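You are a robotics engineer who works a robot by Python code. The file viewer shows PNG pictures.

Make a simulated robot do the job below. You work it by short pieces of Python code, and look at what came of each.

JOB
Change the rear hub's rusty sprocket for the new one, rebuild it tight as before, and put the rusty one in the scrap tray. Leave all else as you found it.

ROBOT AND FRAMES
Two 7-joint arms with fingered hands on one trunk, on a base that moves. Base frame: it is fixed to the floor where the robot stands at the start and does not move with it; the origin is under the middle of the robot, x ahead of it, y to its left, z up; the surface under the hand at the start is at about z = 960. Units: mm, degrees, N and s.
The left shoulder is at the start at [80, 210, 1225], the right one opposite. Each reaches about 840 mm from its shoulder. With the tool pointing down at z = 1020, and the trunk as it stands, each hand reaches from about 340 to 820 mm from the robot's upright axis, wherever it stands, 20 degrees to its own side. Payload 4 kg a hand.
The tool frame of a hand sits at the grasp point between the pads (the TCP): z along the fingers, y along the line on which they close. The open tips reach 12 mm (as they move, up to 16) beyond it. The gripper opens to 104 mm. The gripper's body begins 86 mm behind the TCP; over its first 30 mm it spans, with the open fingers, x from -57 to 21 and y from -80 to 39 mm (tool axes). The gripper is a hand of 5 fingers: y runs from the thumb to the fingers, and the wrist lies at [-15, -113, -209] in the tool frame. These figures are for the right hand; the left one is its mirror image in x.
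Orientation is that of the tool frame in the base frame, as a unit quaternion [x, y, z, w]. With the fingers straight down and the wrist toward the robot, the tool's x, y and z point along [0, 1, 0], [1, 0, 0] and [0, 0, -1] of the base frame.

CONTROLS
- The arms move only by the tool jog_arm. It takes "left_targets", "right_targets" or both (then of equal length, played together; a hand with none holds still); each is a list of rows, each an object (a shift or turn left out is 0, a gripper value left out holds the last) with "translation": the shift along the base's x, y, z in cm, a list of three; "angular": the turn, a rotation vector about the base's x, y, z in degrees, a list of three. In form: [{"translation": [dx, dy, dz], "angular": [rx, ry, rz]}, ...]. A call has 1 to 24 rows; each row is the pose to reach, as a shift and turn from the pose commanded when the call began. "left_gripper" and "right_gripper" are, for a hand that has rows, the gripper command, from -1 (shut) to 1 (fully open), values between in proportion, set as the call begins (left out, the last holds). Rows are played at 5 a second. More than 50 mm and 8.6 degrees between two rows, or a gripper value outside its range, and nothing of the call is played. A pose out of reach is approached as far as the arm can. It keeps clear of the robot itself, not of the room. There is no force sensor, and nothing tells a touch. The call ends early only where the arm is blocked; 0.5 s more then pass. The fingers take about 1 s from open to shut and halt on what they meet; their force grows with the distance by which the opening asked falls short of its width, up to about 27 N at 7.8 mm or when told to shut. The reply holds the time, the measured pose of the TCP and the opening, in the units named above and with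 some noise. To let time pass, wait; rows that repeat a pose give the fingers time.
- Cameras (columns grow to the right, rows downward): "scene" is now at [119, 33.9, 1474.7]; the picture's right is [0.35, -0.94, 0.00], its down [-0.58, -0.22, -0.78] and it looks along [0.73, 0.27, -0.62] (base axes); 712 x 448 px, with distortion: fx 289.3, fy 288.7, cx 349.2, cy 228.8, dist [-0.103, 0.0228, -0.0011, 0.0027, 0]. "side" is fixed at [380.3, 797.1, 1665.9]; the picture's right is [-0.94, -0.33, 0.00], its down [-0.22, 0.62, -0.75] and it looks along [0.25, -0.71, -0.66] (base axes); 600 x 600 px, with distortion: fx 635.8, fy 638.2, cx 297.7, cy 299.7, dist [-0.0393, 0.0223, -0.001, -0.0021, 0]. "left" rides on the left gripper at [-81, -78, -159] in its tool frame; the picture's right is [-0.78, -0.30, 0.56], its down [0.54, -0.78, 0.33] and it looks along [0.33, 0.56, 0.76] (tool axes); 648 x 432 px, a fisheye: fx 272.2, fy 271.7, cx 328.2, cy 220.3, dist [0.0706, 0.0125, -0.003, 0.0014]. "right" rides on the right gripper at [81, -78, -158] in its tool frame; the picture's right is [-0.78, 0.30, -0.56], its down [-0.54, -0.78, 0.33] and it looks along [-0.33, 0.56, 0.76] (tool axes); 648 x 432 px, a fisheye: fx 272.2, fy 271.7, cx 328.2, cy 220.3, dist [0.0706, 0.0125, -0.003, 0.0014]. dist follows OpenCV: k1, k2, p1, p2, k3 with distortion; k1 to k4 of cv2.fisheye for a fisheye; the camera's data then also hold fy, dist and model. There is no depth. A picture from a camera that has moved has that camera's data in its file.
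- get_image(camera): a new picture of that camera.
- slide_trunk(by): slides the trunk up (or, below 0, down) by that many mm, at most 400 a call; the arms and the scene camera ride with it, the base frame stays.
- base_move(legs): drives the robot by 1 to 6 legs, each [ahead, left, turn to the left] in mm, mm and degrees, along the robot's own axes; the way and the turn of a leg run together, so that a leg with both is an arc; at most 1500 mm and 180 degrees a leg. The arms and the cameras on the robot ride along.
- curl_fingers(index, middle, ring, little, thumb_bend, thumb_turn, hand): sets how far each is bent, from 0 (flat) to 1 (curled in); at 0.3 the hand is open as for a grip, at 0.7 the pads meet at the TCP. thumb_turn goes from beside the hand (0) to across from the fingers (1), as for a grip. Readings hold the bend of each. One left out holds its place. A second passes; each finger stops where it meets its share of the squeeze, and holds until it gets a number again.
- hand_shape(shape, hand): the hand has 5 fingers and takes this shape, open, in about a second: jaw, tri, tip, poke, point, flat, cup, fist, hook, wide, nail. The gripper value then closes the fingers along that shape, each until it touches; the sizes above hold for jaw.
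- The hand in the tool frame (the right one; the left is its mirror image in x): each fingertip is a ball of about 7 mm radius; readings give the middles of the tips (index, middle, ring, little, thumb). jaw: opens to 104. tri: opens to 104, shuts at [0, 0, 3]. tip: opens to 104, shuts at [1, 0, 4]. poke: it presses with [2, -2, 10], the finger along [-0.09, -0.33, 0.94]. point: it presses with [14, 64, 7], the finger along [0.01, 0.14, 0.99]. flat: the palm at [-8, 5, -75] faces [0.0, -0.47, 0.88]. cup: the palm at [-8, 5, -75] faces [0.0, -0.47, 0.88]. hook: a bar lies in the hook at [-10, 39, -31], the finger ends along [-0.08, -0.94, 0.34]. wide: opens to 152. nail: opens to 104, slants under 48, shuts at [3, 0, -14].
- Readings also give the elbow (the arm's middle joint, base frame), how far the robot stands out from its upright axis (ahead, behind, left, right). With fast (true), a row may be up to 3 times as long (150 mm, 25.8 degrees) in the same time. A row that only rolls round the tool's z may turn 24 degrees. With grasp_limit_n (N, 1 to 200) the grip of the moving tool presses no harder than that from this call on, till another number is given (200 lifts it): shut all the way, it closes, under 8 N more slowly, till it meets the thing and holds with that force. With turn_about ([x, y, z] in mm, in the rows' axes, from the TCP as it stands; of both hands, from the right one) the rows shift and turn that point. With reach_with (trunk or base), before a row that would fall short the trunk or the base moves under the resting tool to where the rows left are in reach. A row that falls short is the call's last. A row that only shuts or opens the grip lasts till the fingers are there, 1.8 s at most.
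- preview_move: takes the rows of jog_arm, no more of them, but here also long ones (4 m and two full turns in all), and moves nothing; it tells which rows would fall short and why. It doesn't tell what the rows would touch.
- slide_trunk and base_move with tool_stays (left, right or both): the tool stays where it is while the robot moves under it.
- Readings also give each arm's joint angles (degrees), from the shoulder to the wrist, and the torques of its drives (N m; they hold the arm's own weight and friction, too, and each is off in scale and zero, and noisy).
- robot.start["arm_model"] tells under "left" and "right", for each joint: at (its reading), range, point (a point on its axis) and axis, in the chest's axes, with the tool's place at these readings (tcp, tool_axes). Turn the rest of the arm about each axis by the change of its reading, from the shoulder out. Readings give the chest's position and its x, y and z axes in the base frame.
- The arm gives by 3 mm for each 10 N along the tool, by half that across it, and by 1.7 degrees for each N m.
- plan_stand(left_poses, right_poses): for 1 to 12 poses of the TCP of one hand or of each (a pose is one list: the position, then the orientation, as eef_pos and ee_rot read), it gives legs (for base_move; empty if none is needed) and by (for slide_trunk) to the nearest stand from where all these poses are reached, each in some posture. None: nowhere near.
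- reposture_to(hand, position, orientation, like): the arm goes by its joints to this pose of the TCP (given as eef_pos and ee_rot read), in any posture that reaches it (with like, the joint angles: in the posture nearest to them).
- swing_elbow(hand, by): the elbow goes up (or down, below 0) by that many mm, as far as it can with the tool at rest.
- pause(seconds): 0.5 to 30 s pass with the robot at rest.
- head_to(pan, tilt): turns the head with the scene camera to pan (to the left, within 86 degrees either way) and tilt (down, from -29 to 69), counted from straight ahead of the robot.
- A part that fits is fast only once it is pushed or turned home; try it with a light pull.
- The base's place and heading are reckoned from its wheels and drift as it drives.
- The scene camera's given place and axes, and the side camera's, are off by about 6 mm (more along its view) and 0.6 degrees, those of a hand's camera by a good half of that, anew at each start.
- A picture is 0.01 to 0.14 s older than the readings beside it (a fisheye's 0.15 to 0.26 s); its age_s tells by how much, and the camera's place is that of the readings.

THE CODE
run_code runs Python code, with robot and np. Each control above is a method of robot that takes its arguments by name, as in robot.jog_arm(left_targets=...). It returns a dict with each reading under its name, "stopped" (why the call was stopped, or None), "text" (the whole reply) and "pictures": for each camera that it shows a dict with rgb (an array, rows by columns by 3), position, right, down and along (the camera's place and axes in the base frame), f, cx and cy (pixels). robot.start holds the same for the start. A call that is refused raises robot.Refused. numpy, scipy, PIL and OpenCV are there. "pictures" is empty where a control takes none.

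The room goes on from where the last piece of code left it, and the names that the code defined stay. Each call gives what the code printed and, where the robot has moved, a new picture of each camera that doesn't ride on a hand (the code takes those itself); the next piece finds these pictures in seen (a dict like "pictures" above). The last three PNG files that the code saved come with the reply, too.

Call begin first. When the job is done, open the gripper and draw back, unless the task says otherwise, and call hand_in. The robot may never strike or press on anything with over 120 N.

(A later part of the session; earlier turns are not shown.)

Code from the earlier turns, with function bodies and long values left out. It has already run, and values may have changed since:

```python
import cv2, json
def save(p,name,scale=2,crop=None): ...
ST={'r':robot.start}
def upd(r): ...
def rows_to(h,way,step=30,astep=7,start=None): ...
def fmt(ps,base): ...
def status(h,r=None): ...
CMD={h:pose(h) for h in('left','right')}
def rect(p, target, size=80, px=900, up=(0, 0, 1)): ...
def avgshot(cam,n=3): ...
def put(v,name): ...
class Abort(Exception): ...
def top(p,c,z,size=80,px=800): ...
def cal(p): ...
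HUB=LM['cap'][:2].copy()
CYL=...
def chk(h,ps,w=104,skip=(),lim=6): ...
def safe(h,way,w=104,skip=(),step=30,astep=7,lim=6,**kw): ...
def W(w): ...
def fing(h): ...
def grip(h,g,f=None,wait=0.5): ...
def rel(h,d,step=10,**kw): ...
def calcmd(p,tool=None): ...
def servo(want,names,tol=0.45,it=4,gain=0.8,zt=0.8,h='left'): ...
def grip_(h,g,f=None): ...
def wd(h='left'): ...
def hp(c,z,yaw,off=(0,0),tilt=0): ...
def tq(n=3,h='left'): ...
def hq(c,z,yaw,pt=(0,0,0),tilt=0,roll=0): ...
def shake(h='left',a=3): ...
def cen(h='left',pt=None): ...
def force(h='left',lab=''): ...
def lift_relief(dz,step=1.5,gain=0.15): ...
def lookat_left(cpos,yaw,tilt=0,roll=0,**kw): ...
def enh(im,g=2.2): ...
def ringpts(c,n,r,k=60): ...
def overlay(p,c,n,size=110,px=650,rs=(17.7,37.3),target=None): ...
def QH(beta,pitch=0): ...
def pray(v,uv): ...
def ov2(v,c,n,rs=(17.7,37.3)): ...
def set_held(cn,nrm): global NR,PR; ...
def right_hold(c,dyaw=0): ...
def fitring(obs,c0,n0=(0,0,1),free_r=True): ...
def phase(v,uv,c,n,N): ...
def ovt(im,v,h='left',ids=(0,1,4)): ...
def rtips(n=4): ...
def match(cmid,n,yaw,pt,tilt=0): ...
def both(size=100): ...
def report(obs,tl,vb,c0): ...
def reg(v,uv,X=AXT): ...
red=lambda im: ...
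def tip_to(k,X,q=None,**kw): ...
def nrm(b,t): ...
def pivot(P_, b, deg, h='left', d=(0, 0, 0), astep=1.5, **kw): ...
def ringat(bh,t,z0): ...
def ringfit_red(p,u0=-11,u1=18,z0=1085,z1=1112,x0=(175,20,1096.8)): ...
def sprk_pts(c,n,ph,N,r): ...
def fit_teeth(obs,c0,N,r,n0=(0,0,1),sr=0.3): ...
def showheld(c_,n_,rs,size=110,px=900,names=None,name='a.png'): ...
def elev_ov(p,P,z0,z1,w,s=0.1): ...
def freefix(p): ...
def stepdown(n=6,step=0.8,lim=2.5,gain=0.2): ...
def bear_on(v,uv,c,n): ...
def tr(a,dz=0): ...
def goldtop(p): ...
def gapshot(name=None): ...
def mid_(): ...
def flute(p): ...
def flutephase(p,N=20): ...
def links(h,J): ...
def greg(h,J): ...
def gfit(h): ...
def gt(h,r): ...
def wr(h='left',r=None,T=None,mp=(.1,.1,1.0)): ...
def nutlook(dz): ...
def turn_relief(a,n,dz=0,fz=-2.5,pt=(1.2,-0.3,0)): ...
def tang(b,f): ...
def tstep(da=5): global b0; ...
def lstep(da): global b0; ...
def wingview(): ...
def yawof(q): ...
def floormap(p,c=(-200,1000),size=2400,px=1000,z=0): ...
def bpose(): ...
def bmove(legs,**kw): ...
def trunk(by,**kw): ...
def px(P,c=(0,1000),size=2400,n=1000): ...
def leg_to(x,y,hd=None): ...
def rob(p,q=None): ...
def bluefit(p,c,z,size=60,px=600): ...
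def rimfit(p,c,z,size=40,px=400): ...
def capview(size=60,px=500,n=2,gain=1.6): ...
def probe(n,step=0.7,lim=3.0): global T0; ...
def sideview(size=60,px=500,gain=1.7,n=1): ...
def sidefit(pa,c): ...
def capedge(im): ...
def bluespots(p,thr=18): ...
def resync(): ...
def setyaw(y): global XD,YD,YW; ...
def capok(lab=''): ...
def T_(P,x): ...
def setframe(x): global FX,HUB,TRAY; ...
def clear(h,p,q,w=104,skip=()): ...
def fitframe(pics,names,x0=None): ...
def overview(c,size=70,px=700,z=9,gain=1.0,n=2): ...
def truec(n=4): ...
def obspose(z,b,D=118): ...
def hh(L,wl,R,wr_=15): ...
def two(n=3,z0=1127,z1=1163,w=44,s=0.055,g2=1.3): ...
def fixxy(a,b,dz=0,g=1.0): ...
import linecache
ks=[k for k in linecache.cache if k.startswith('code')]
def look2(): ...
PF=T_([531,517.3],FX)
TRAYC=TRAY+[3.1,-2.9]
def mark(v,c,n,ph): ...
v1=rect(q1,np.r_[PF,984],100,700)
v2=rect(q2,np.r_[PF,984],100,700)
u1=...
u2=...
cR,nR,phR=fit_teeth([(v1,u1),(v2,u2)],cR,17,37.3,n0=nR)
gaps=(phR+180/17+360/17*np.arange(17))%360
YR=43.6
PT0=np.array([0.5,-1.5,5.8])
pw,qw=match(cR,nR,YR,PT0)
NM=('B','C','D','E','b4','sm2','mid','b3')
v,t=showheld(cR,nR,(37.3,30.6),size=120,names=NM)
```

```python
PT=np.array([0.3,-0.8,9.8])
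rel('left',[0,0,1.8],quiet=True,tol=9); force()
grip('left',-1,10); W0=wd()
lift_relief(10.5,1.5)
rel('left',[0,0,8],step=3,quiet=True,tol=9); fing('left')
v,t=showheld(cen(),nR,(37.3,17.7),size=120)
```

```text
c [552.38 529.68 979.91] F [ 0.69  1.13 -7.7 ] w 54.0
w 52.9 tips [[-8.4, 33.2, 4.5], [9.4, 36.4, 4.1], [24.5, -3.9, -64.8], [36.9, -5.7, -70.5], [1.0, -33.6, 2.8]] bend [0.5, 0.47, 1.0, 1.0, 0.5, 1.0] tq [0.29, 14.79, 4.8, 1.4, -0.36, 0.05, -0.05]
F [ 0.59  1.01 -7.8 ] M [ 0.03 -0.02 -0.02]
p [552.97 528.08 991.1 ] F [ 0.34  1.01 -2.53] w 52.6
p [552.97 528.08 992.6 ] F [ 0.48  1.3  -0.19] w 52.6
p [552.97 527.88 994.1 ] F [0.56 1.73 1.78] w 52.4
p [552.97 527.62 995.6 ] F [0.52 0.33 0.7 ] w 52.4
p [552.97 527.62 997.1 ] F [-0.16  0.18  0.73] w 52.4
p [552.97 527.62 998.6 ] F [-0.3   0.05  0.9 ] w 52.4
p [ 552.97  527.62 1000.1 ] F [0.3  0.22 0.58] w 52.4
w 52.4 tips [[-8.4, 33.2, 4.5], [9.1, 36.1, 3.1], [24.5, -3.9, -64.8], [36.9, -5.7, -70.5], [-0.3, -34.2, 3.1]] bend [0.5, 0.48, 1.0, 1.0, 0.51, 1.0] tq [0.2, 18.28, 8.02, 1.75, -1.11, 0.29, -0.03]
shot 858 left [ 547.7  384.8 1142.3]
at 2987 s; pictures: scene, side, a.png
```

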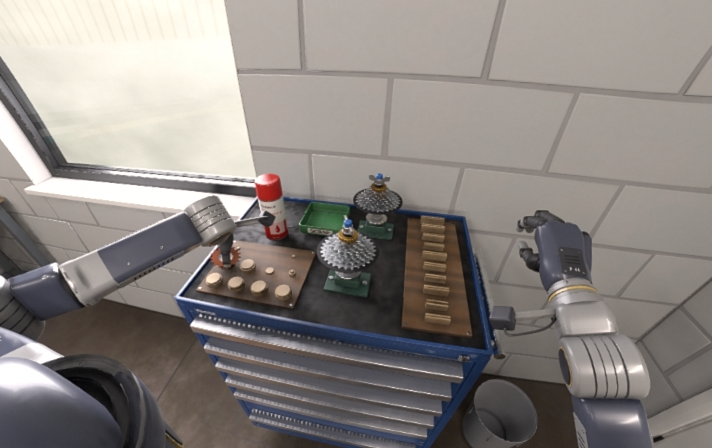

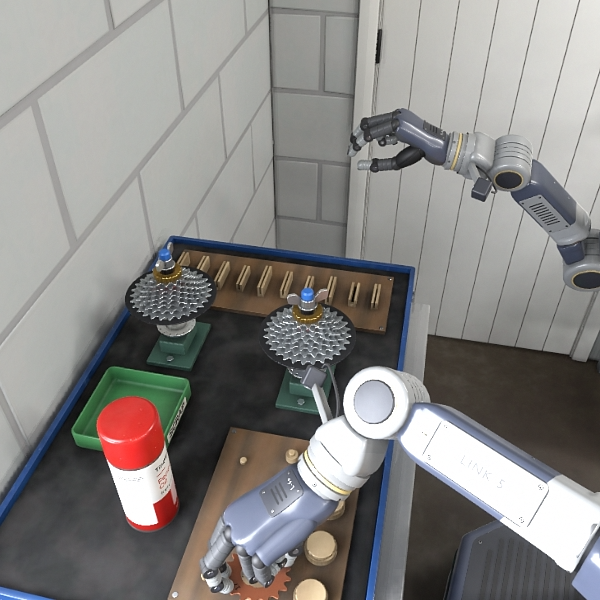

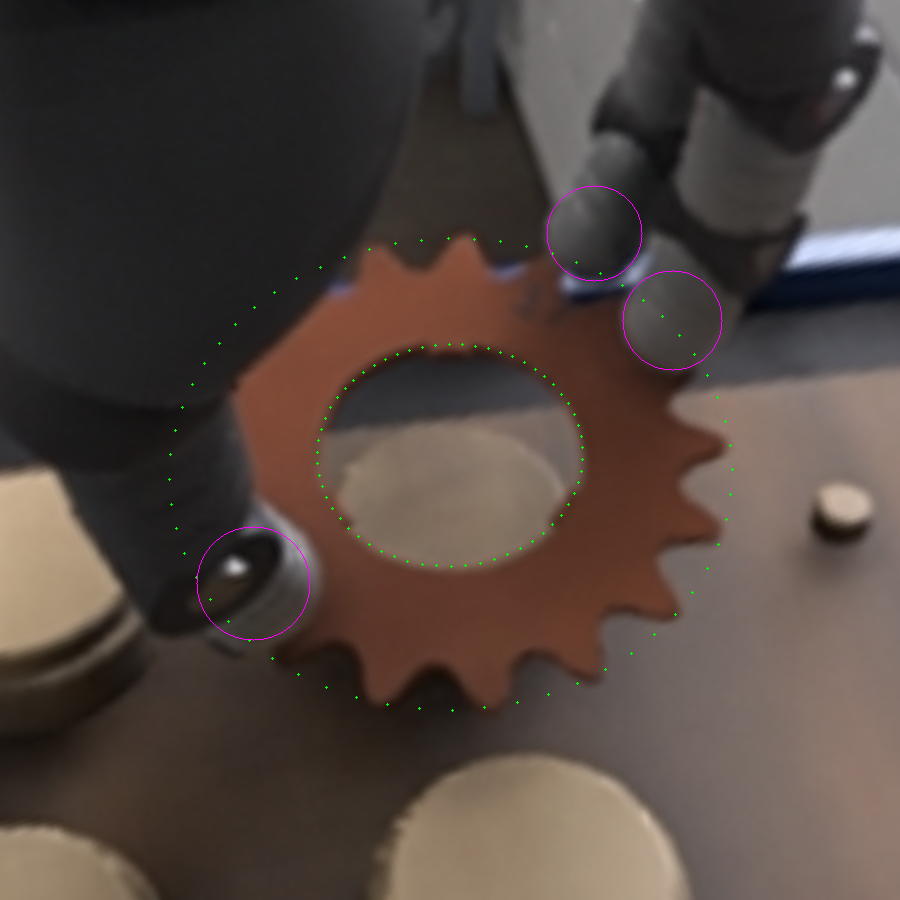

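```python
CYL.pop('rusty',None); cc=cen(); YT=10
way=[hq(cc+[0,-10,0],1022,35,PT),hq([560,420],1040,YT,PT),hq([640,368],1045,YT,PT),hq([740,365],1045,YT,PT),hq(TRAYC,1030,YT,PT)]
print({k:round(float(x),1) for k,x in chk('left',rows_to('left',way,8,3),55,lim=-99).items() if x<45})
print({k:round(float(x),1) for k,x in chk('left',[hq(TRAYC,963,YT,PT)],80,lim=-99).items() if x<45})
print(robot.preview_move(left_targets=fmt(rows_to('left',way+[hq(TRAYC,962,YT,PT)],40,8),CMD['left']))['text'][:100])
safe('left',way[:3],55,step=14,astep=3.5,quiet=True,tol=9); fing('left'); print(ST['r']['left_elbow'])
a=avgshot('left',2); save(a,'a.png',2)
```

```text
{'can': 20.4, 'hub2': 40.0, 'pegC': 28.6, 'pegD': 23.3, 'pegE': 25.8, 'pegF': 20.0, 'wall': 20.7}
{'can': 35.8, 'far0': 41.9, 'far1': 33.1, 'far2': 28.4, 'wall': 8.2}
every row is in reach
left fingertips at the last pose, as now bent (base frame): [[846.0, 367.0, 96
w 52.4 tips [[-8.4, 33.2, 4.5], [9.1, 36.1, 3.1], [24.5, -3.9, -64.8], [36.9, -5.7, -70.5], [-0.3, -34.2, 3.1]] bend [0.5, 0.48, 1.0, 1.0, 0.51, 1.0] tq [0.13, 18.19, 8.23, 1.46, -0.67, 0.96, -0.05]
[270.6, 521.2, 1218.2]
shot 859 left [ 575.5  273.  1212.1]
at 2991 s; pictures: scene, side, a.png
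```

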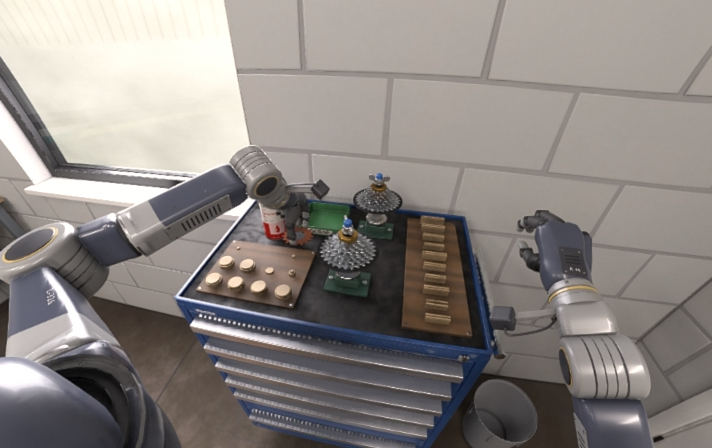

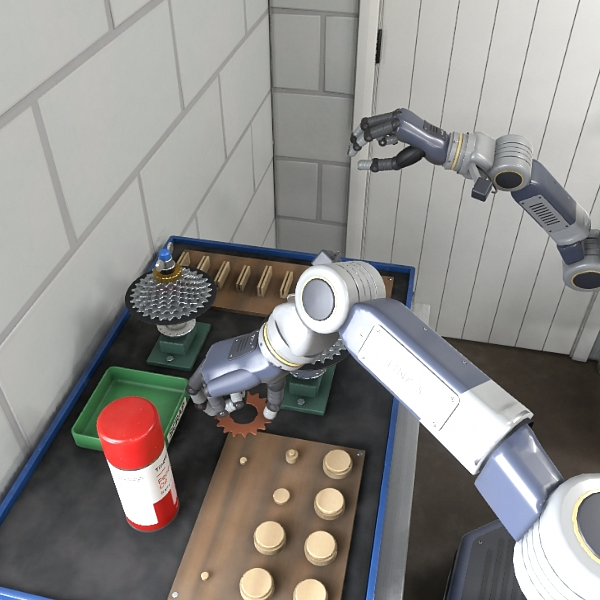

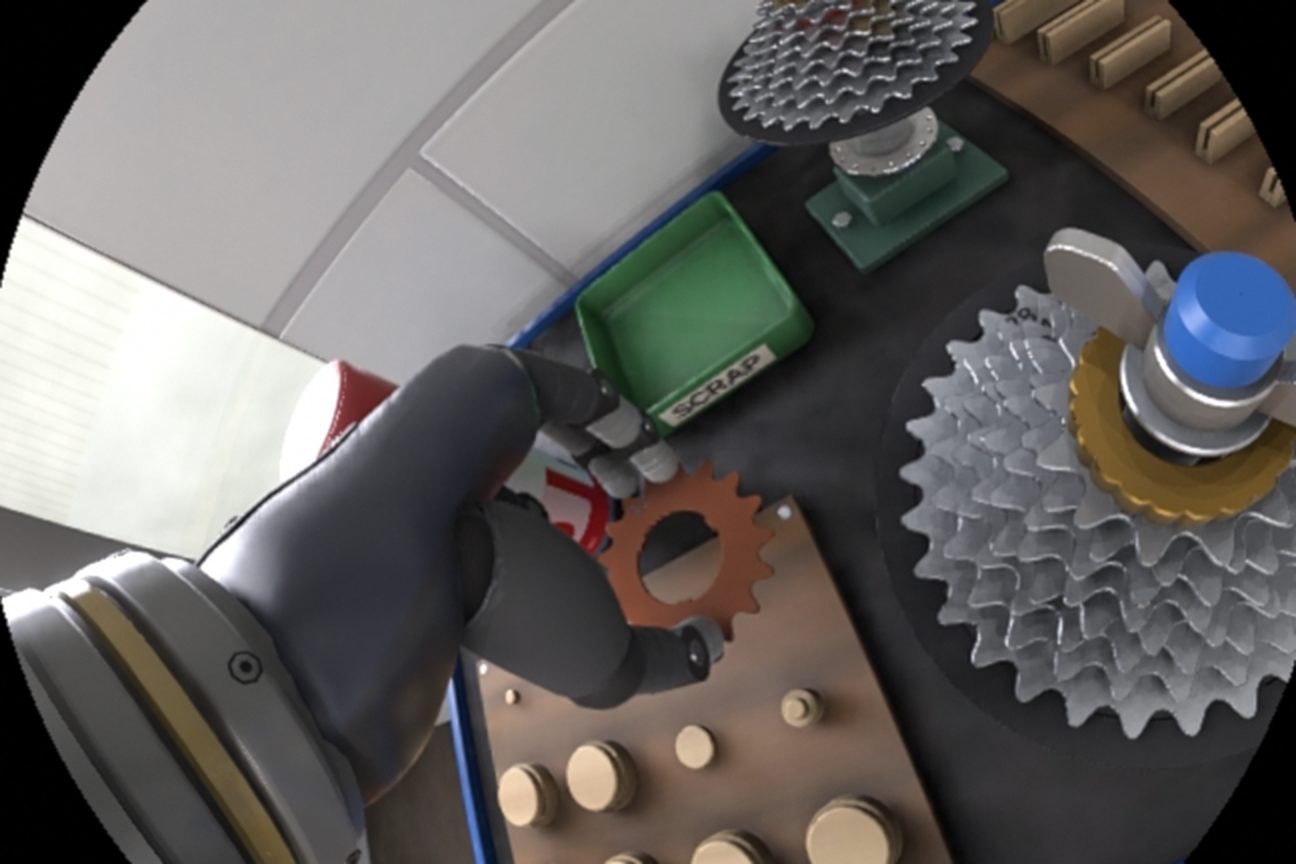

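```python
safe('left',[hq([740,362],1045,YT,PT),hq(TRAYC+[-4,-1],1012,YT,PT)],55,step=14,astep=3.5,quiet=True,tol=9); upd(robot.pause(seconds=0.6)); fing('left'); status('left'); print(ST['r']['left_elbow'])
a=avgshot('left',3); pa=calcmd(a)
im1=top(pa,cen(),988,200,700).copy()
for r_,col in ((37.3,(0,255,255)),(56,(255,0,255))): cv2.circle(im1,(350,350),int(r_*3.5),col,1)
put(np.hstack([im1,rect(pa,cen()-[0,0,20],220,700)['rgb']]),'a.png')
```

```text
w 52.4 tips [[-8.4, 33.2, 4.5], [9.1, 36.1, 3.1], [24.5, -3.9, -64.8], [36.9, -5.7, -70.5], [-0.3, -34.2, 3.1]] bend [0.5, 0.48, 1.0, 1.0, 0.51, 1.0] tq [0.06, 26.63, 4.49, 2.58, -0.24, 1.04, 0.0]
left t 2995.2 pos [ 807.8  367.6 1022.3] err [-0.68 -1.67  0.5 ] aerr [ 0.26 -0.22  0.14] w 52.4 J [28.6, 87.8, -80.2, 34.5, 69.1, -58.0, 19.0] stopped None
[393.2, 412.7, 1210.9]
shot 860 left [ 745.3  274.1 1180.1]
at 2995 s; pictures: scene, side, a.png
```

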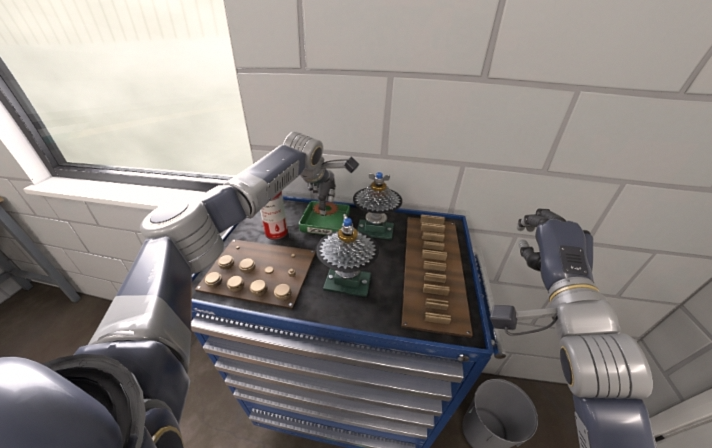

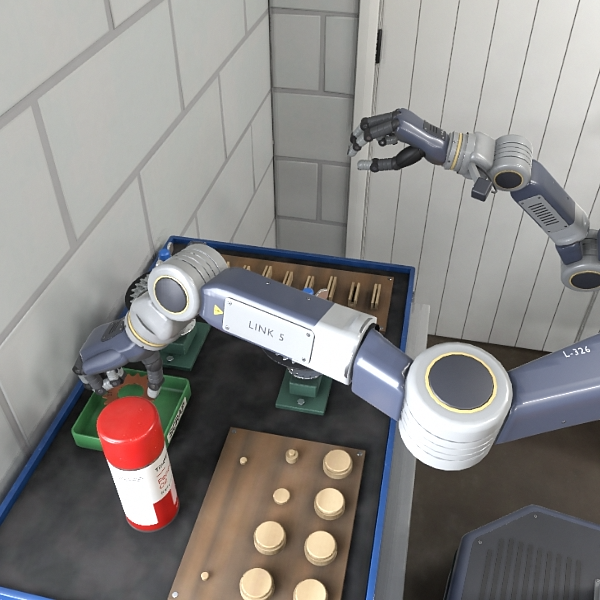

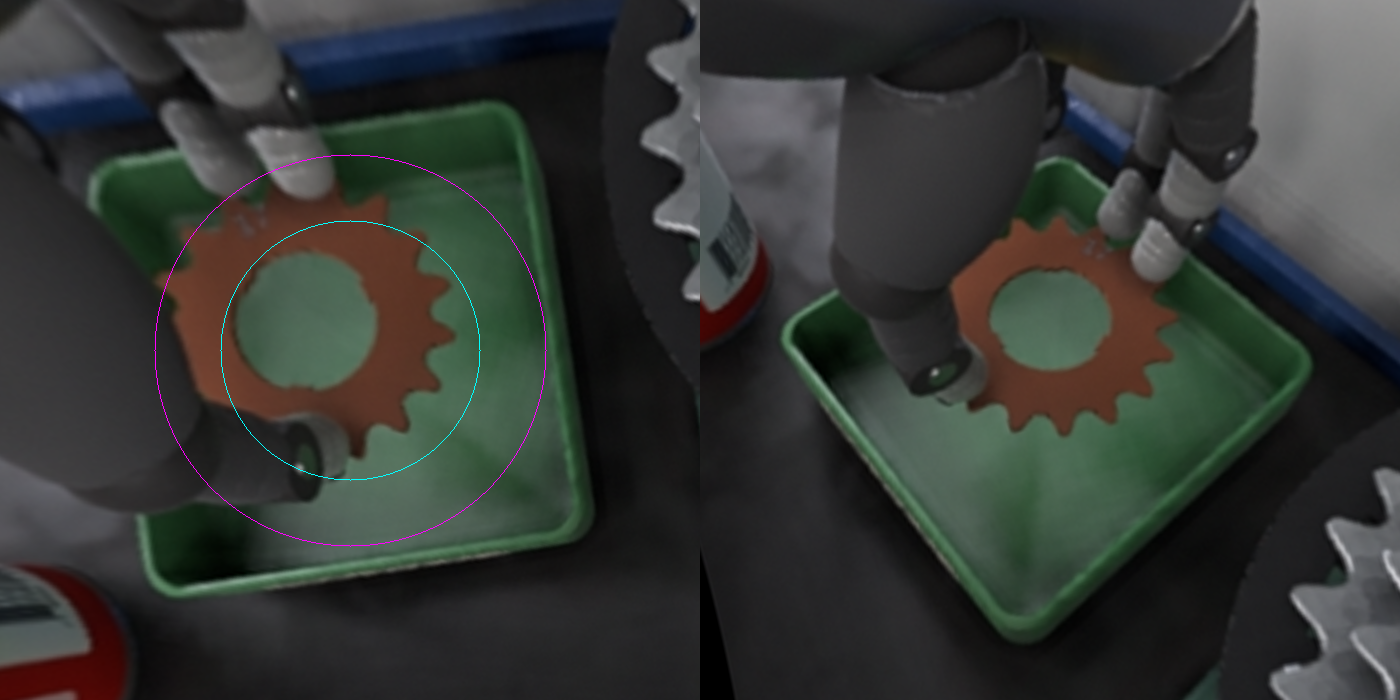

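```python
rel('left',[0,2,-22],step=5,quiet=True,tol=9); T0=tq(2)
for k in range(4):
    rel('left',[0,0,-5],step=3,quiet=True,tol=9); f=force()
    if np.linalg.norm(f)>3.5: raise Abort('contact')
hit=probe(12,1.0,2.0); print(hit); fing('left'); print(ST['r']['left_elbow'])
a=avgshot('left',3); pa=calcmd(a); put(rect(pa,cen(),170,800)['rgb'],'a.png')
```

```text
c [807.64 371.43 985.  ] F [ 0.78  0.01 -1.12] w 52.4
 c [807.64 371.43 980.  ] F [ 0.65 -0.06 -0.7 ] w 52.4
 c [807.64 371.43 975.  ] F [0.   0.03 0.36] w 52.4
 c [807.64 371.43 970.  ] F [ 0.25 -0.13 -0.36] w 52.4
  pp z 969.0 true 968.6 [-0.17  0.03 -0.06]
  pp z 968.0 true 967.7 [-0.33  0.15  0.08]
  pp z 967.0 true 965.8 [-0.37 -0.1  -0.49]
  pp z 966.0 true 965.8 [-0.25 -0.06 -0.63]
  pp z 965.0 true 965.5 [ 0.4  -0.06 -5.26]
True
w 52.4 tips [[-8.4, 33.2, 4.5], [9.1, 36.1, 3.1], [24.5, -3.9, -64.8], [36.9, -5.7, -70.5], [-0.3, -34.2, 3.1]] bend [0.5, 0.48, 1.0, 1.0, 0.51, 1.0] tq [-0.07, 23.21, 3.31, 2.23, -0.11, 0.57, -0.03]
[393.0, 408.4, 1189.7]
shot 861 left [ 743.6  277.5 1135.1]
at 3009 s; pictures: scene, side, a.png
```

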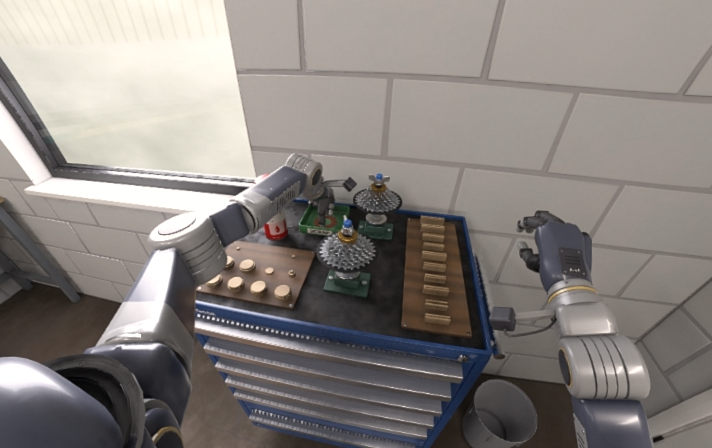

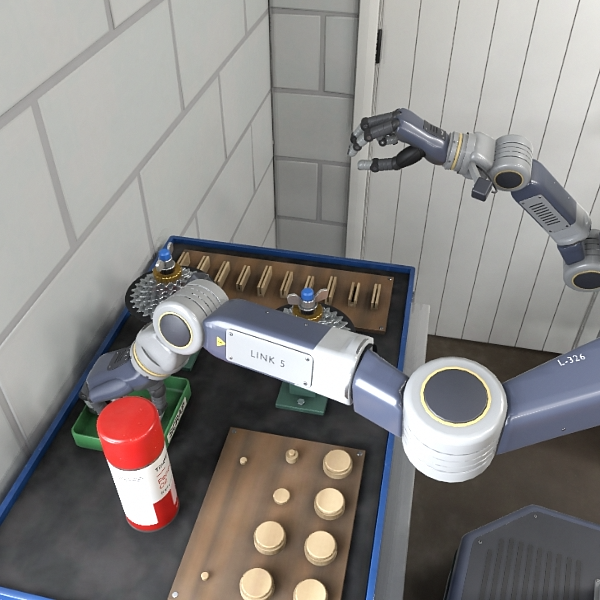

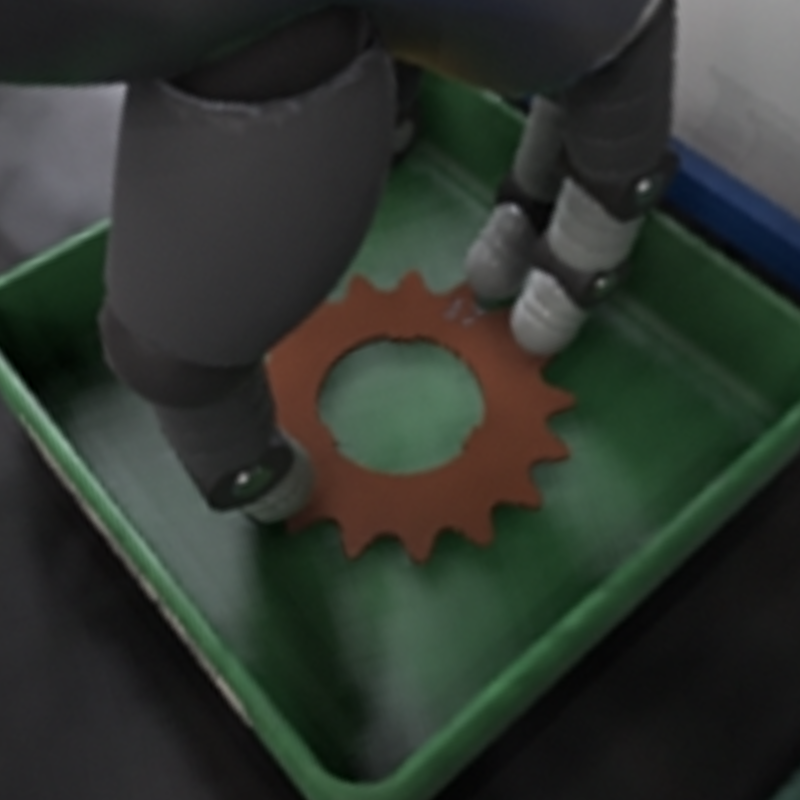

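```python
rel('left',[0,0,1.0],quiet=True,tol=9); force()
grip('left',-1,4); grip('left',W(60),4); grip('left',W(68),4); grip('left',W(74),4); force()
for k in range(3):
    rel('left',[0,0,4],step=2,quiet=True,tol=9); force()
rel('left',[0,0,45],step=8,quiet=True,tol=9); upd(robot.pause(seconds=0.6))
a=avgshot('left',3); pa=calcmd(a); put(rect(pa,np.r_[TRAYC,970],200,800)['rgb'],'a.png')
```

```text
c [807.64 371.43 966.  ] F [-0.85 -0.29 -4.25] w 52.4
w 53.2 tips [[-8.6, 32.1, 4.3], [9.1, 36.1, 3.1], [25.6, -5.4, -63.8], [37.1, -6.4, -69.1], [-0.3, -34.2, 3.1]] bend [0.5, 0.48, 1.0, 1.0, 0.51, 1.0] tq [0.21, 23.19, 3.27, 2.34, -0.15, 0.62, -0.05]
w 60.6 tips [[-9.0, 37.8, 3.9], [8.5, 37.1, 3.8], [25.0, -6.3, -55.3], [36.8, -9.3, -62.3], [0.6, -39.6, 3.2]] bend [0.47, 0.47, 0.95, 0.96, 0.47, 1.0] tq [0.1, 24.96, 4.13, 2.65, -0.19, 0.94, 0.05]
w 68.3 tips [[-9.1, 40.9, 4.7], [9.3, 43.6, 3.7], [25.0, -6.3, -55.3], [36.8, -9.3, -62.3], [-0.2, -41.9, 3.4]] bend [0.44, 0.43, 0.95, 0.96, 0.44, 0.99] tq [0.21, 25.2, 3.84, 2.02, -0.24, 0.78, -0.03]
w 72.9 tips [[-8.8, 44.5, 4.4], [8.8, 44.1, 3.5], [25.0, -6.3, -55.3], [36.8, -9.3, -62.3], [0.5, -43.5, 2.8]] bend [0.42, 0.42, 0.95, 0.96, 0.42, 0.99] tq [0.1, 25.28, 4.27, 2.32, -0.18, 1.11, -0.05]
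 c [807.64 371.43 966.  ] F [ 1.01  0.18 -1.94] w 74.5
 c [807.64 371.43 970.  ] F [-1.04  0.03 -0.97] w 72.7
 c [807.64 371.43 974.  ] F [ 0.44  0.25 -0.74] w 73.2
 c [807.64 371.43 978.  ] F [-0.61  0.35 -0.62] w 73.3
shot 862 left [ 744.7  274.9 1191.6]
at 3022 s; pictures: scene, side, a.png
```

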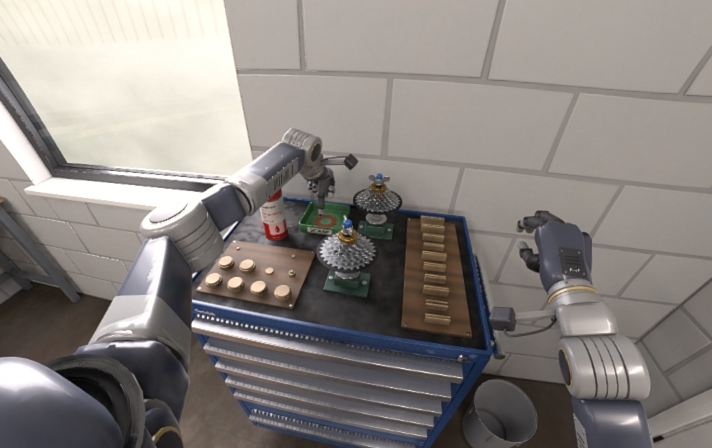

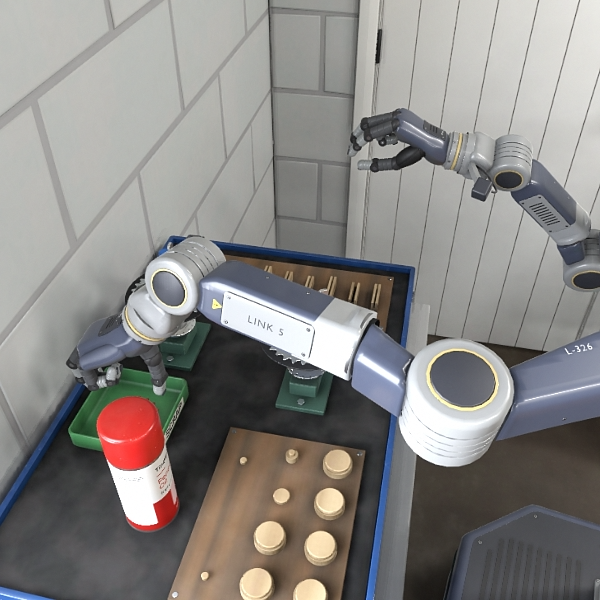

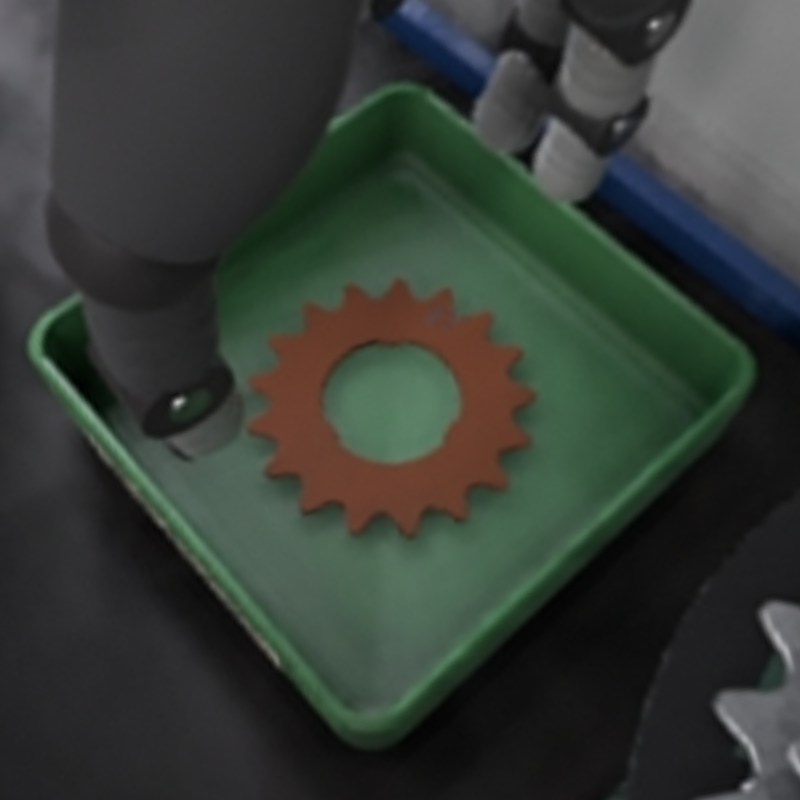

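```python
safe('left',[hq([790,364],1060,YT,PT),hq([640,368],1075,YT,PT),hq([540,400],1130,0,PT),hq([470,420],1190,0,PT)],75,step=22,astep=5,quiet=True,tol=9); status('left')
upd(robot.pause(seconds=0.6))
s=avgshot('side',3); s0=robot.start['pictures']['side']['rgb']
crop=lambda im: cv2.resize(im[200:600,30:450],None,fx=2,fy=2,interpolation=cv2.INTER_CUBIC)
put(np.hstack([crop(s0),crop(s['rgb'])]),'a.png')
a=avgshot('left',3); save(a,'b.png',2)
```

```text
left t 3026.6 pos [ 471.2  419.  1202.2] err [ 0.4 -0.7  2.4] aerr [-0.24 -0.08  0.  ] w 73.3 J [90.3, 98.2, -54.3, 104.9, 95.8, -86.6, 19.7] stopped None
shot 863 side [ 380.4  797.1 1665.9]
shot 864 left [ 392.4  336.9 1360.1]
at 3027 s; pictures: scene, side, a.png, b.png
```

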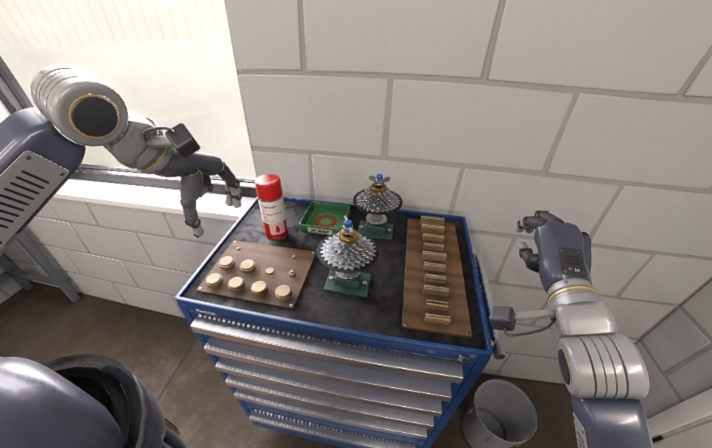

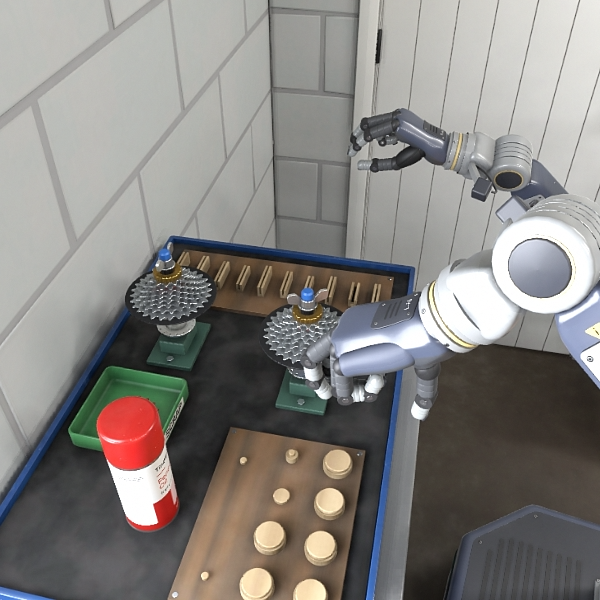

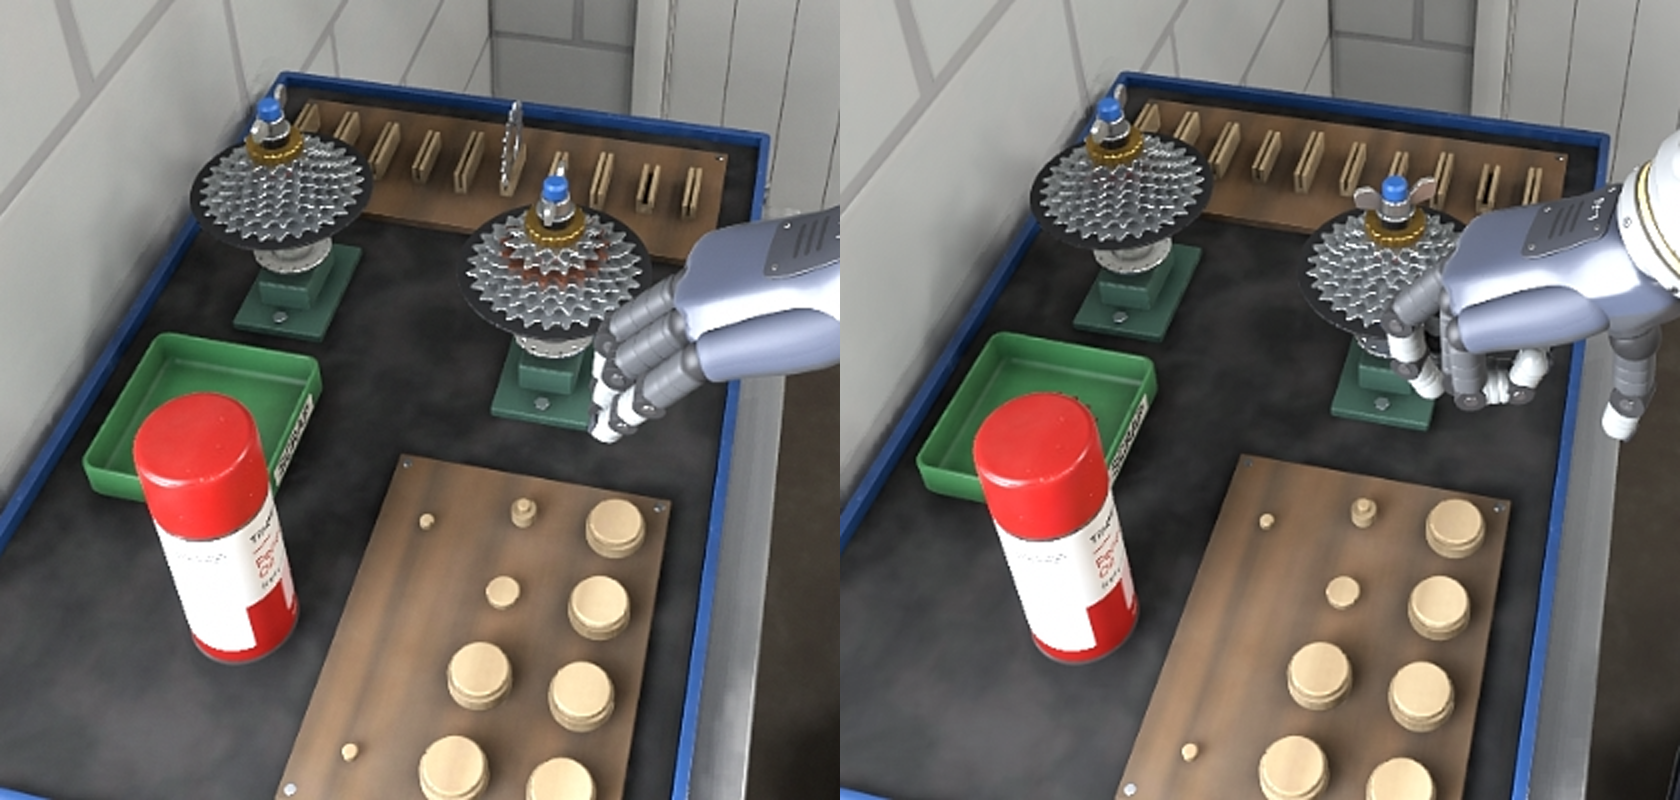

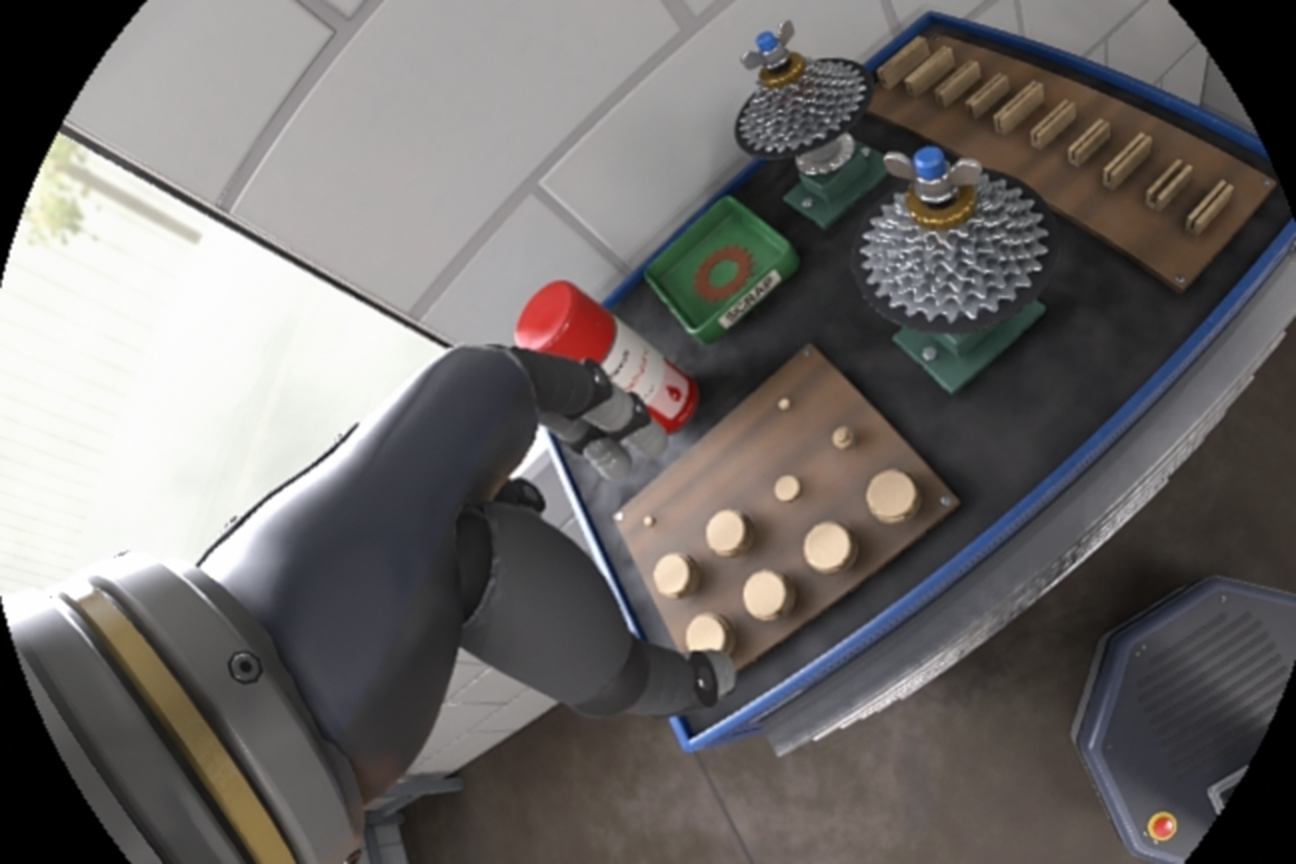

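```python
bmove([[-110,0,0]])
upd(robot.hand_shape(shape='jaw',hand='left')); upd(robot.hand_shape(shape='jaw',hand='right'))
resync(); grip_('left',1,200); grip_('right',1,200)
upd(robot.pause(seconds=3)); status('left'); status('right')
s=avgshot('side',3); put(np.hstack([crop(s0),crop(s['rgb'])]),'a.png')
a=avgshot('left',3); put(np.hstack([rect(cal(a),np.r_[HUB,1100],170,700)['rgb'],rect(cal(a),np.r_[TRAYC,970],200,700)['rgb']]),'b.png')
```

```text
base [-54.3  46.8  -0.7] stopped None  out [604.0, 270.0, 572.0, 352.0] err [-1.35  1.22  2.7 ] [ 2.13  3.91 -0.6 ]
left t 3040.8 pos [ 358.5  420.5 1202.7] err [0. 0. 0.] aerr [ 0.  0. -0.] w 97.8 J [90.3, 98.2, -54.3, 104.9, 95.8, -86.6, 19.7] stopped None
right t 3040.8 pos [ 525.7  -85.3 1165.5] err [-0.33 -1.8  -0.3 ] aerr [-0. -0.  0.] w 101.5 J [34.9, 25.9, -47.8, 118.2, -3.4, -39.5, 21.7] stopped None
shot 865 side [ 380.4  797.1 1665.9]
shot 866 left [ 281.1  339.  1360.1]
at 3043 s; pictures: scene, side, a.png, b.png
```

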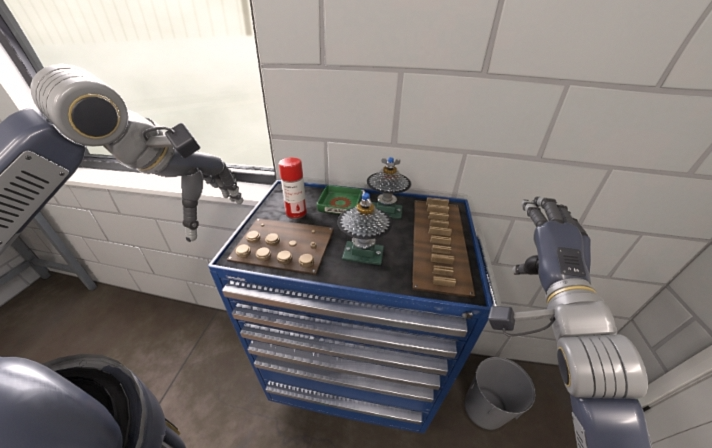

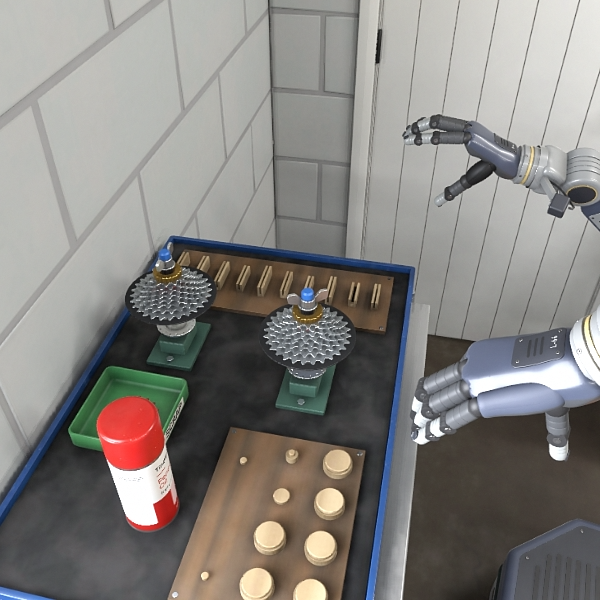

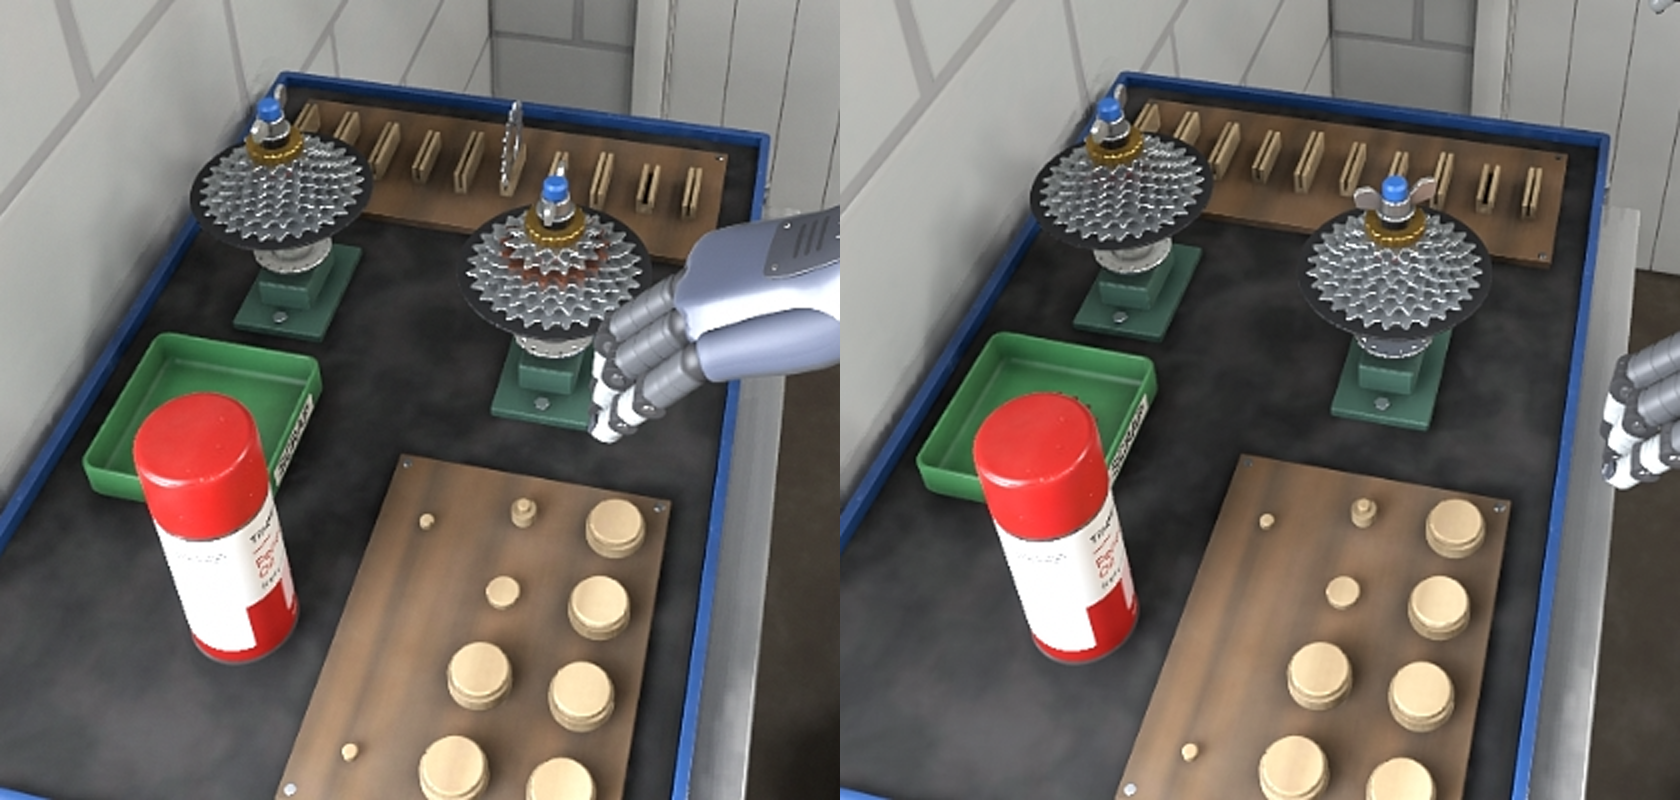

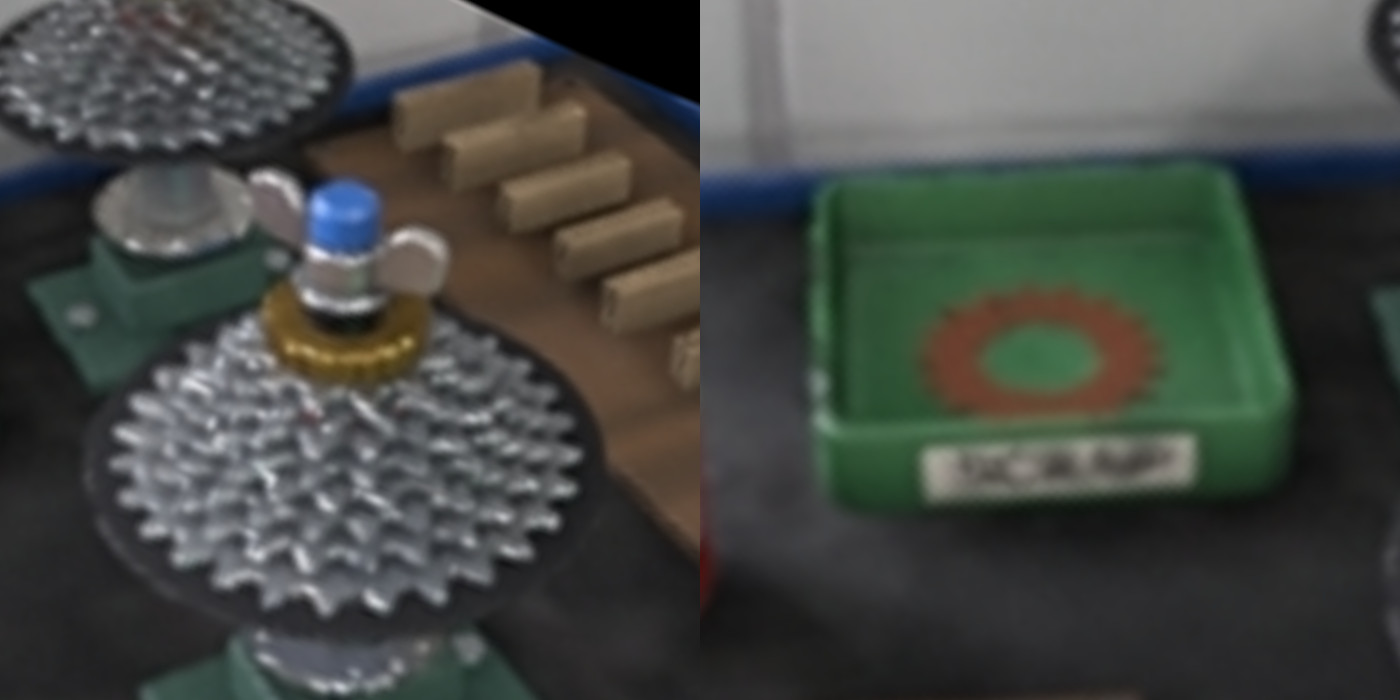

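Request:
hand_in()

```text
Handed in.
```

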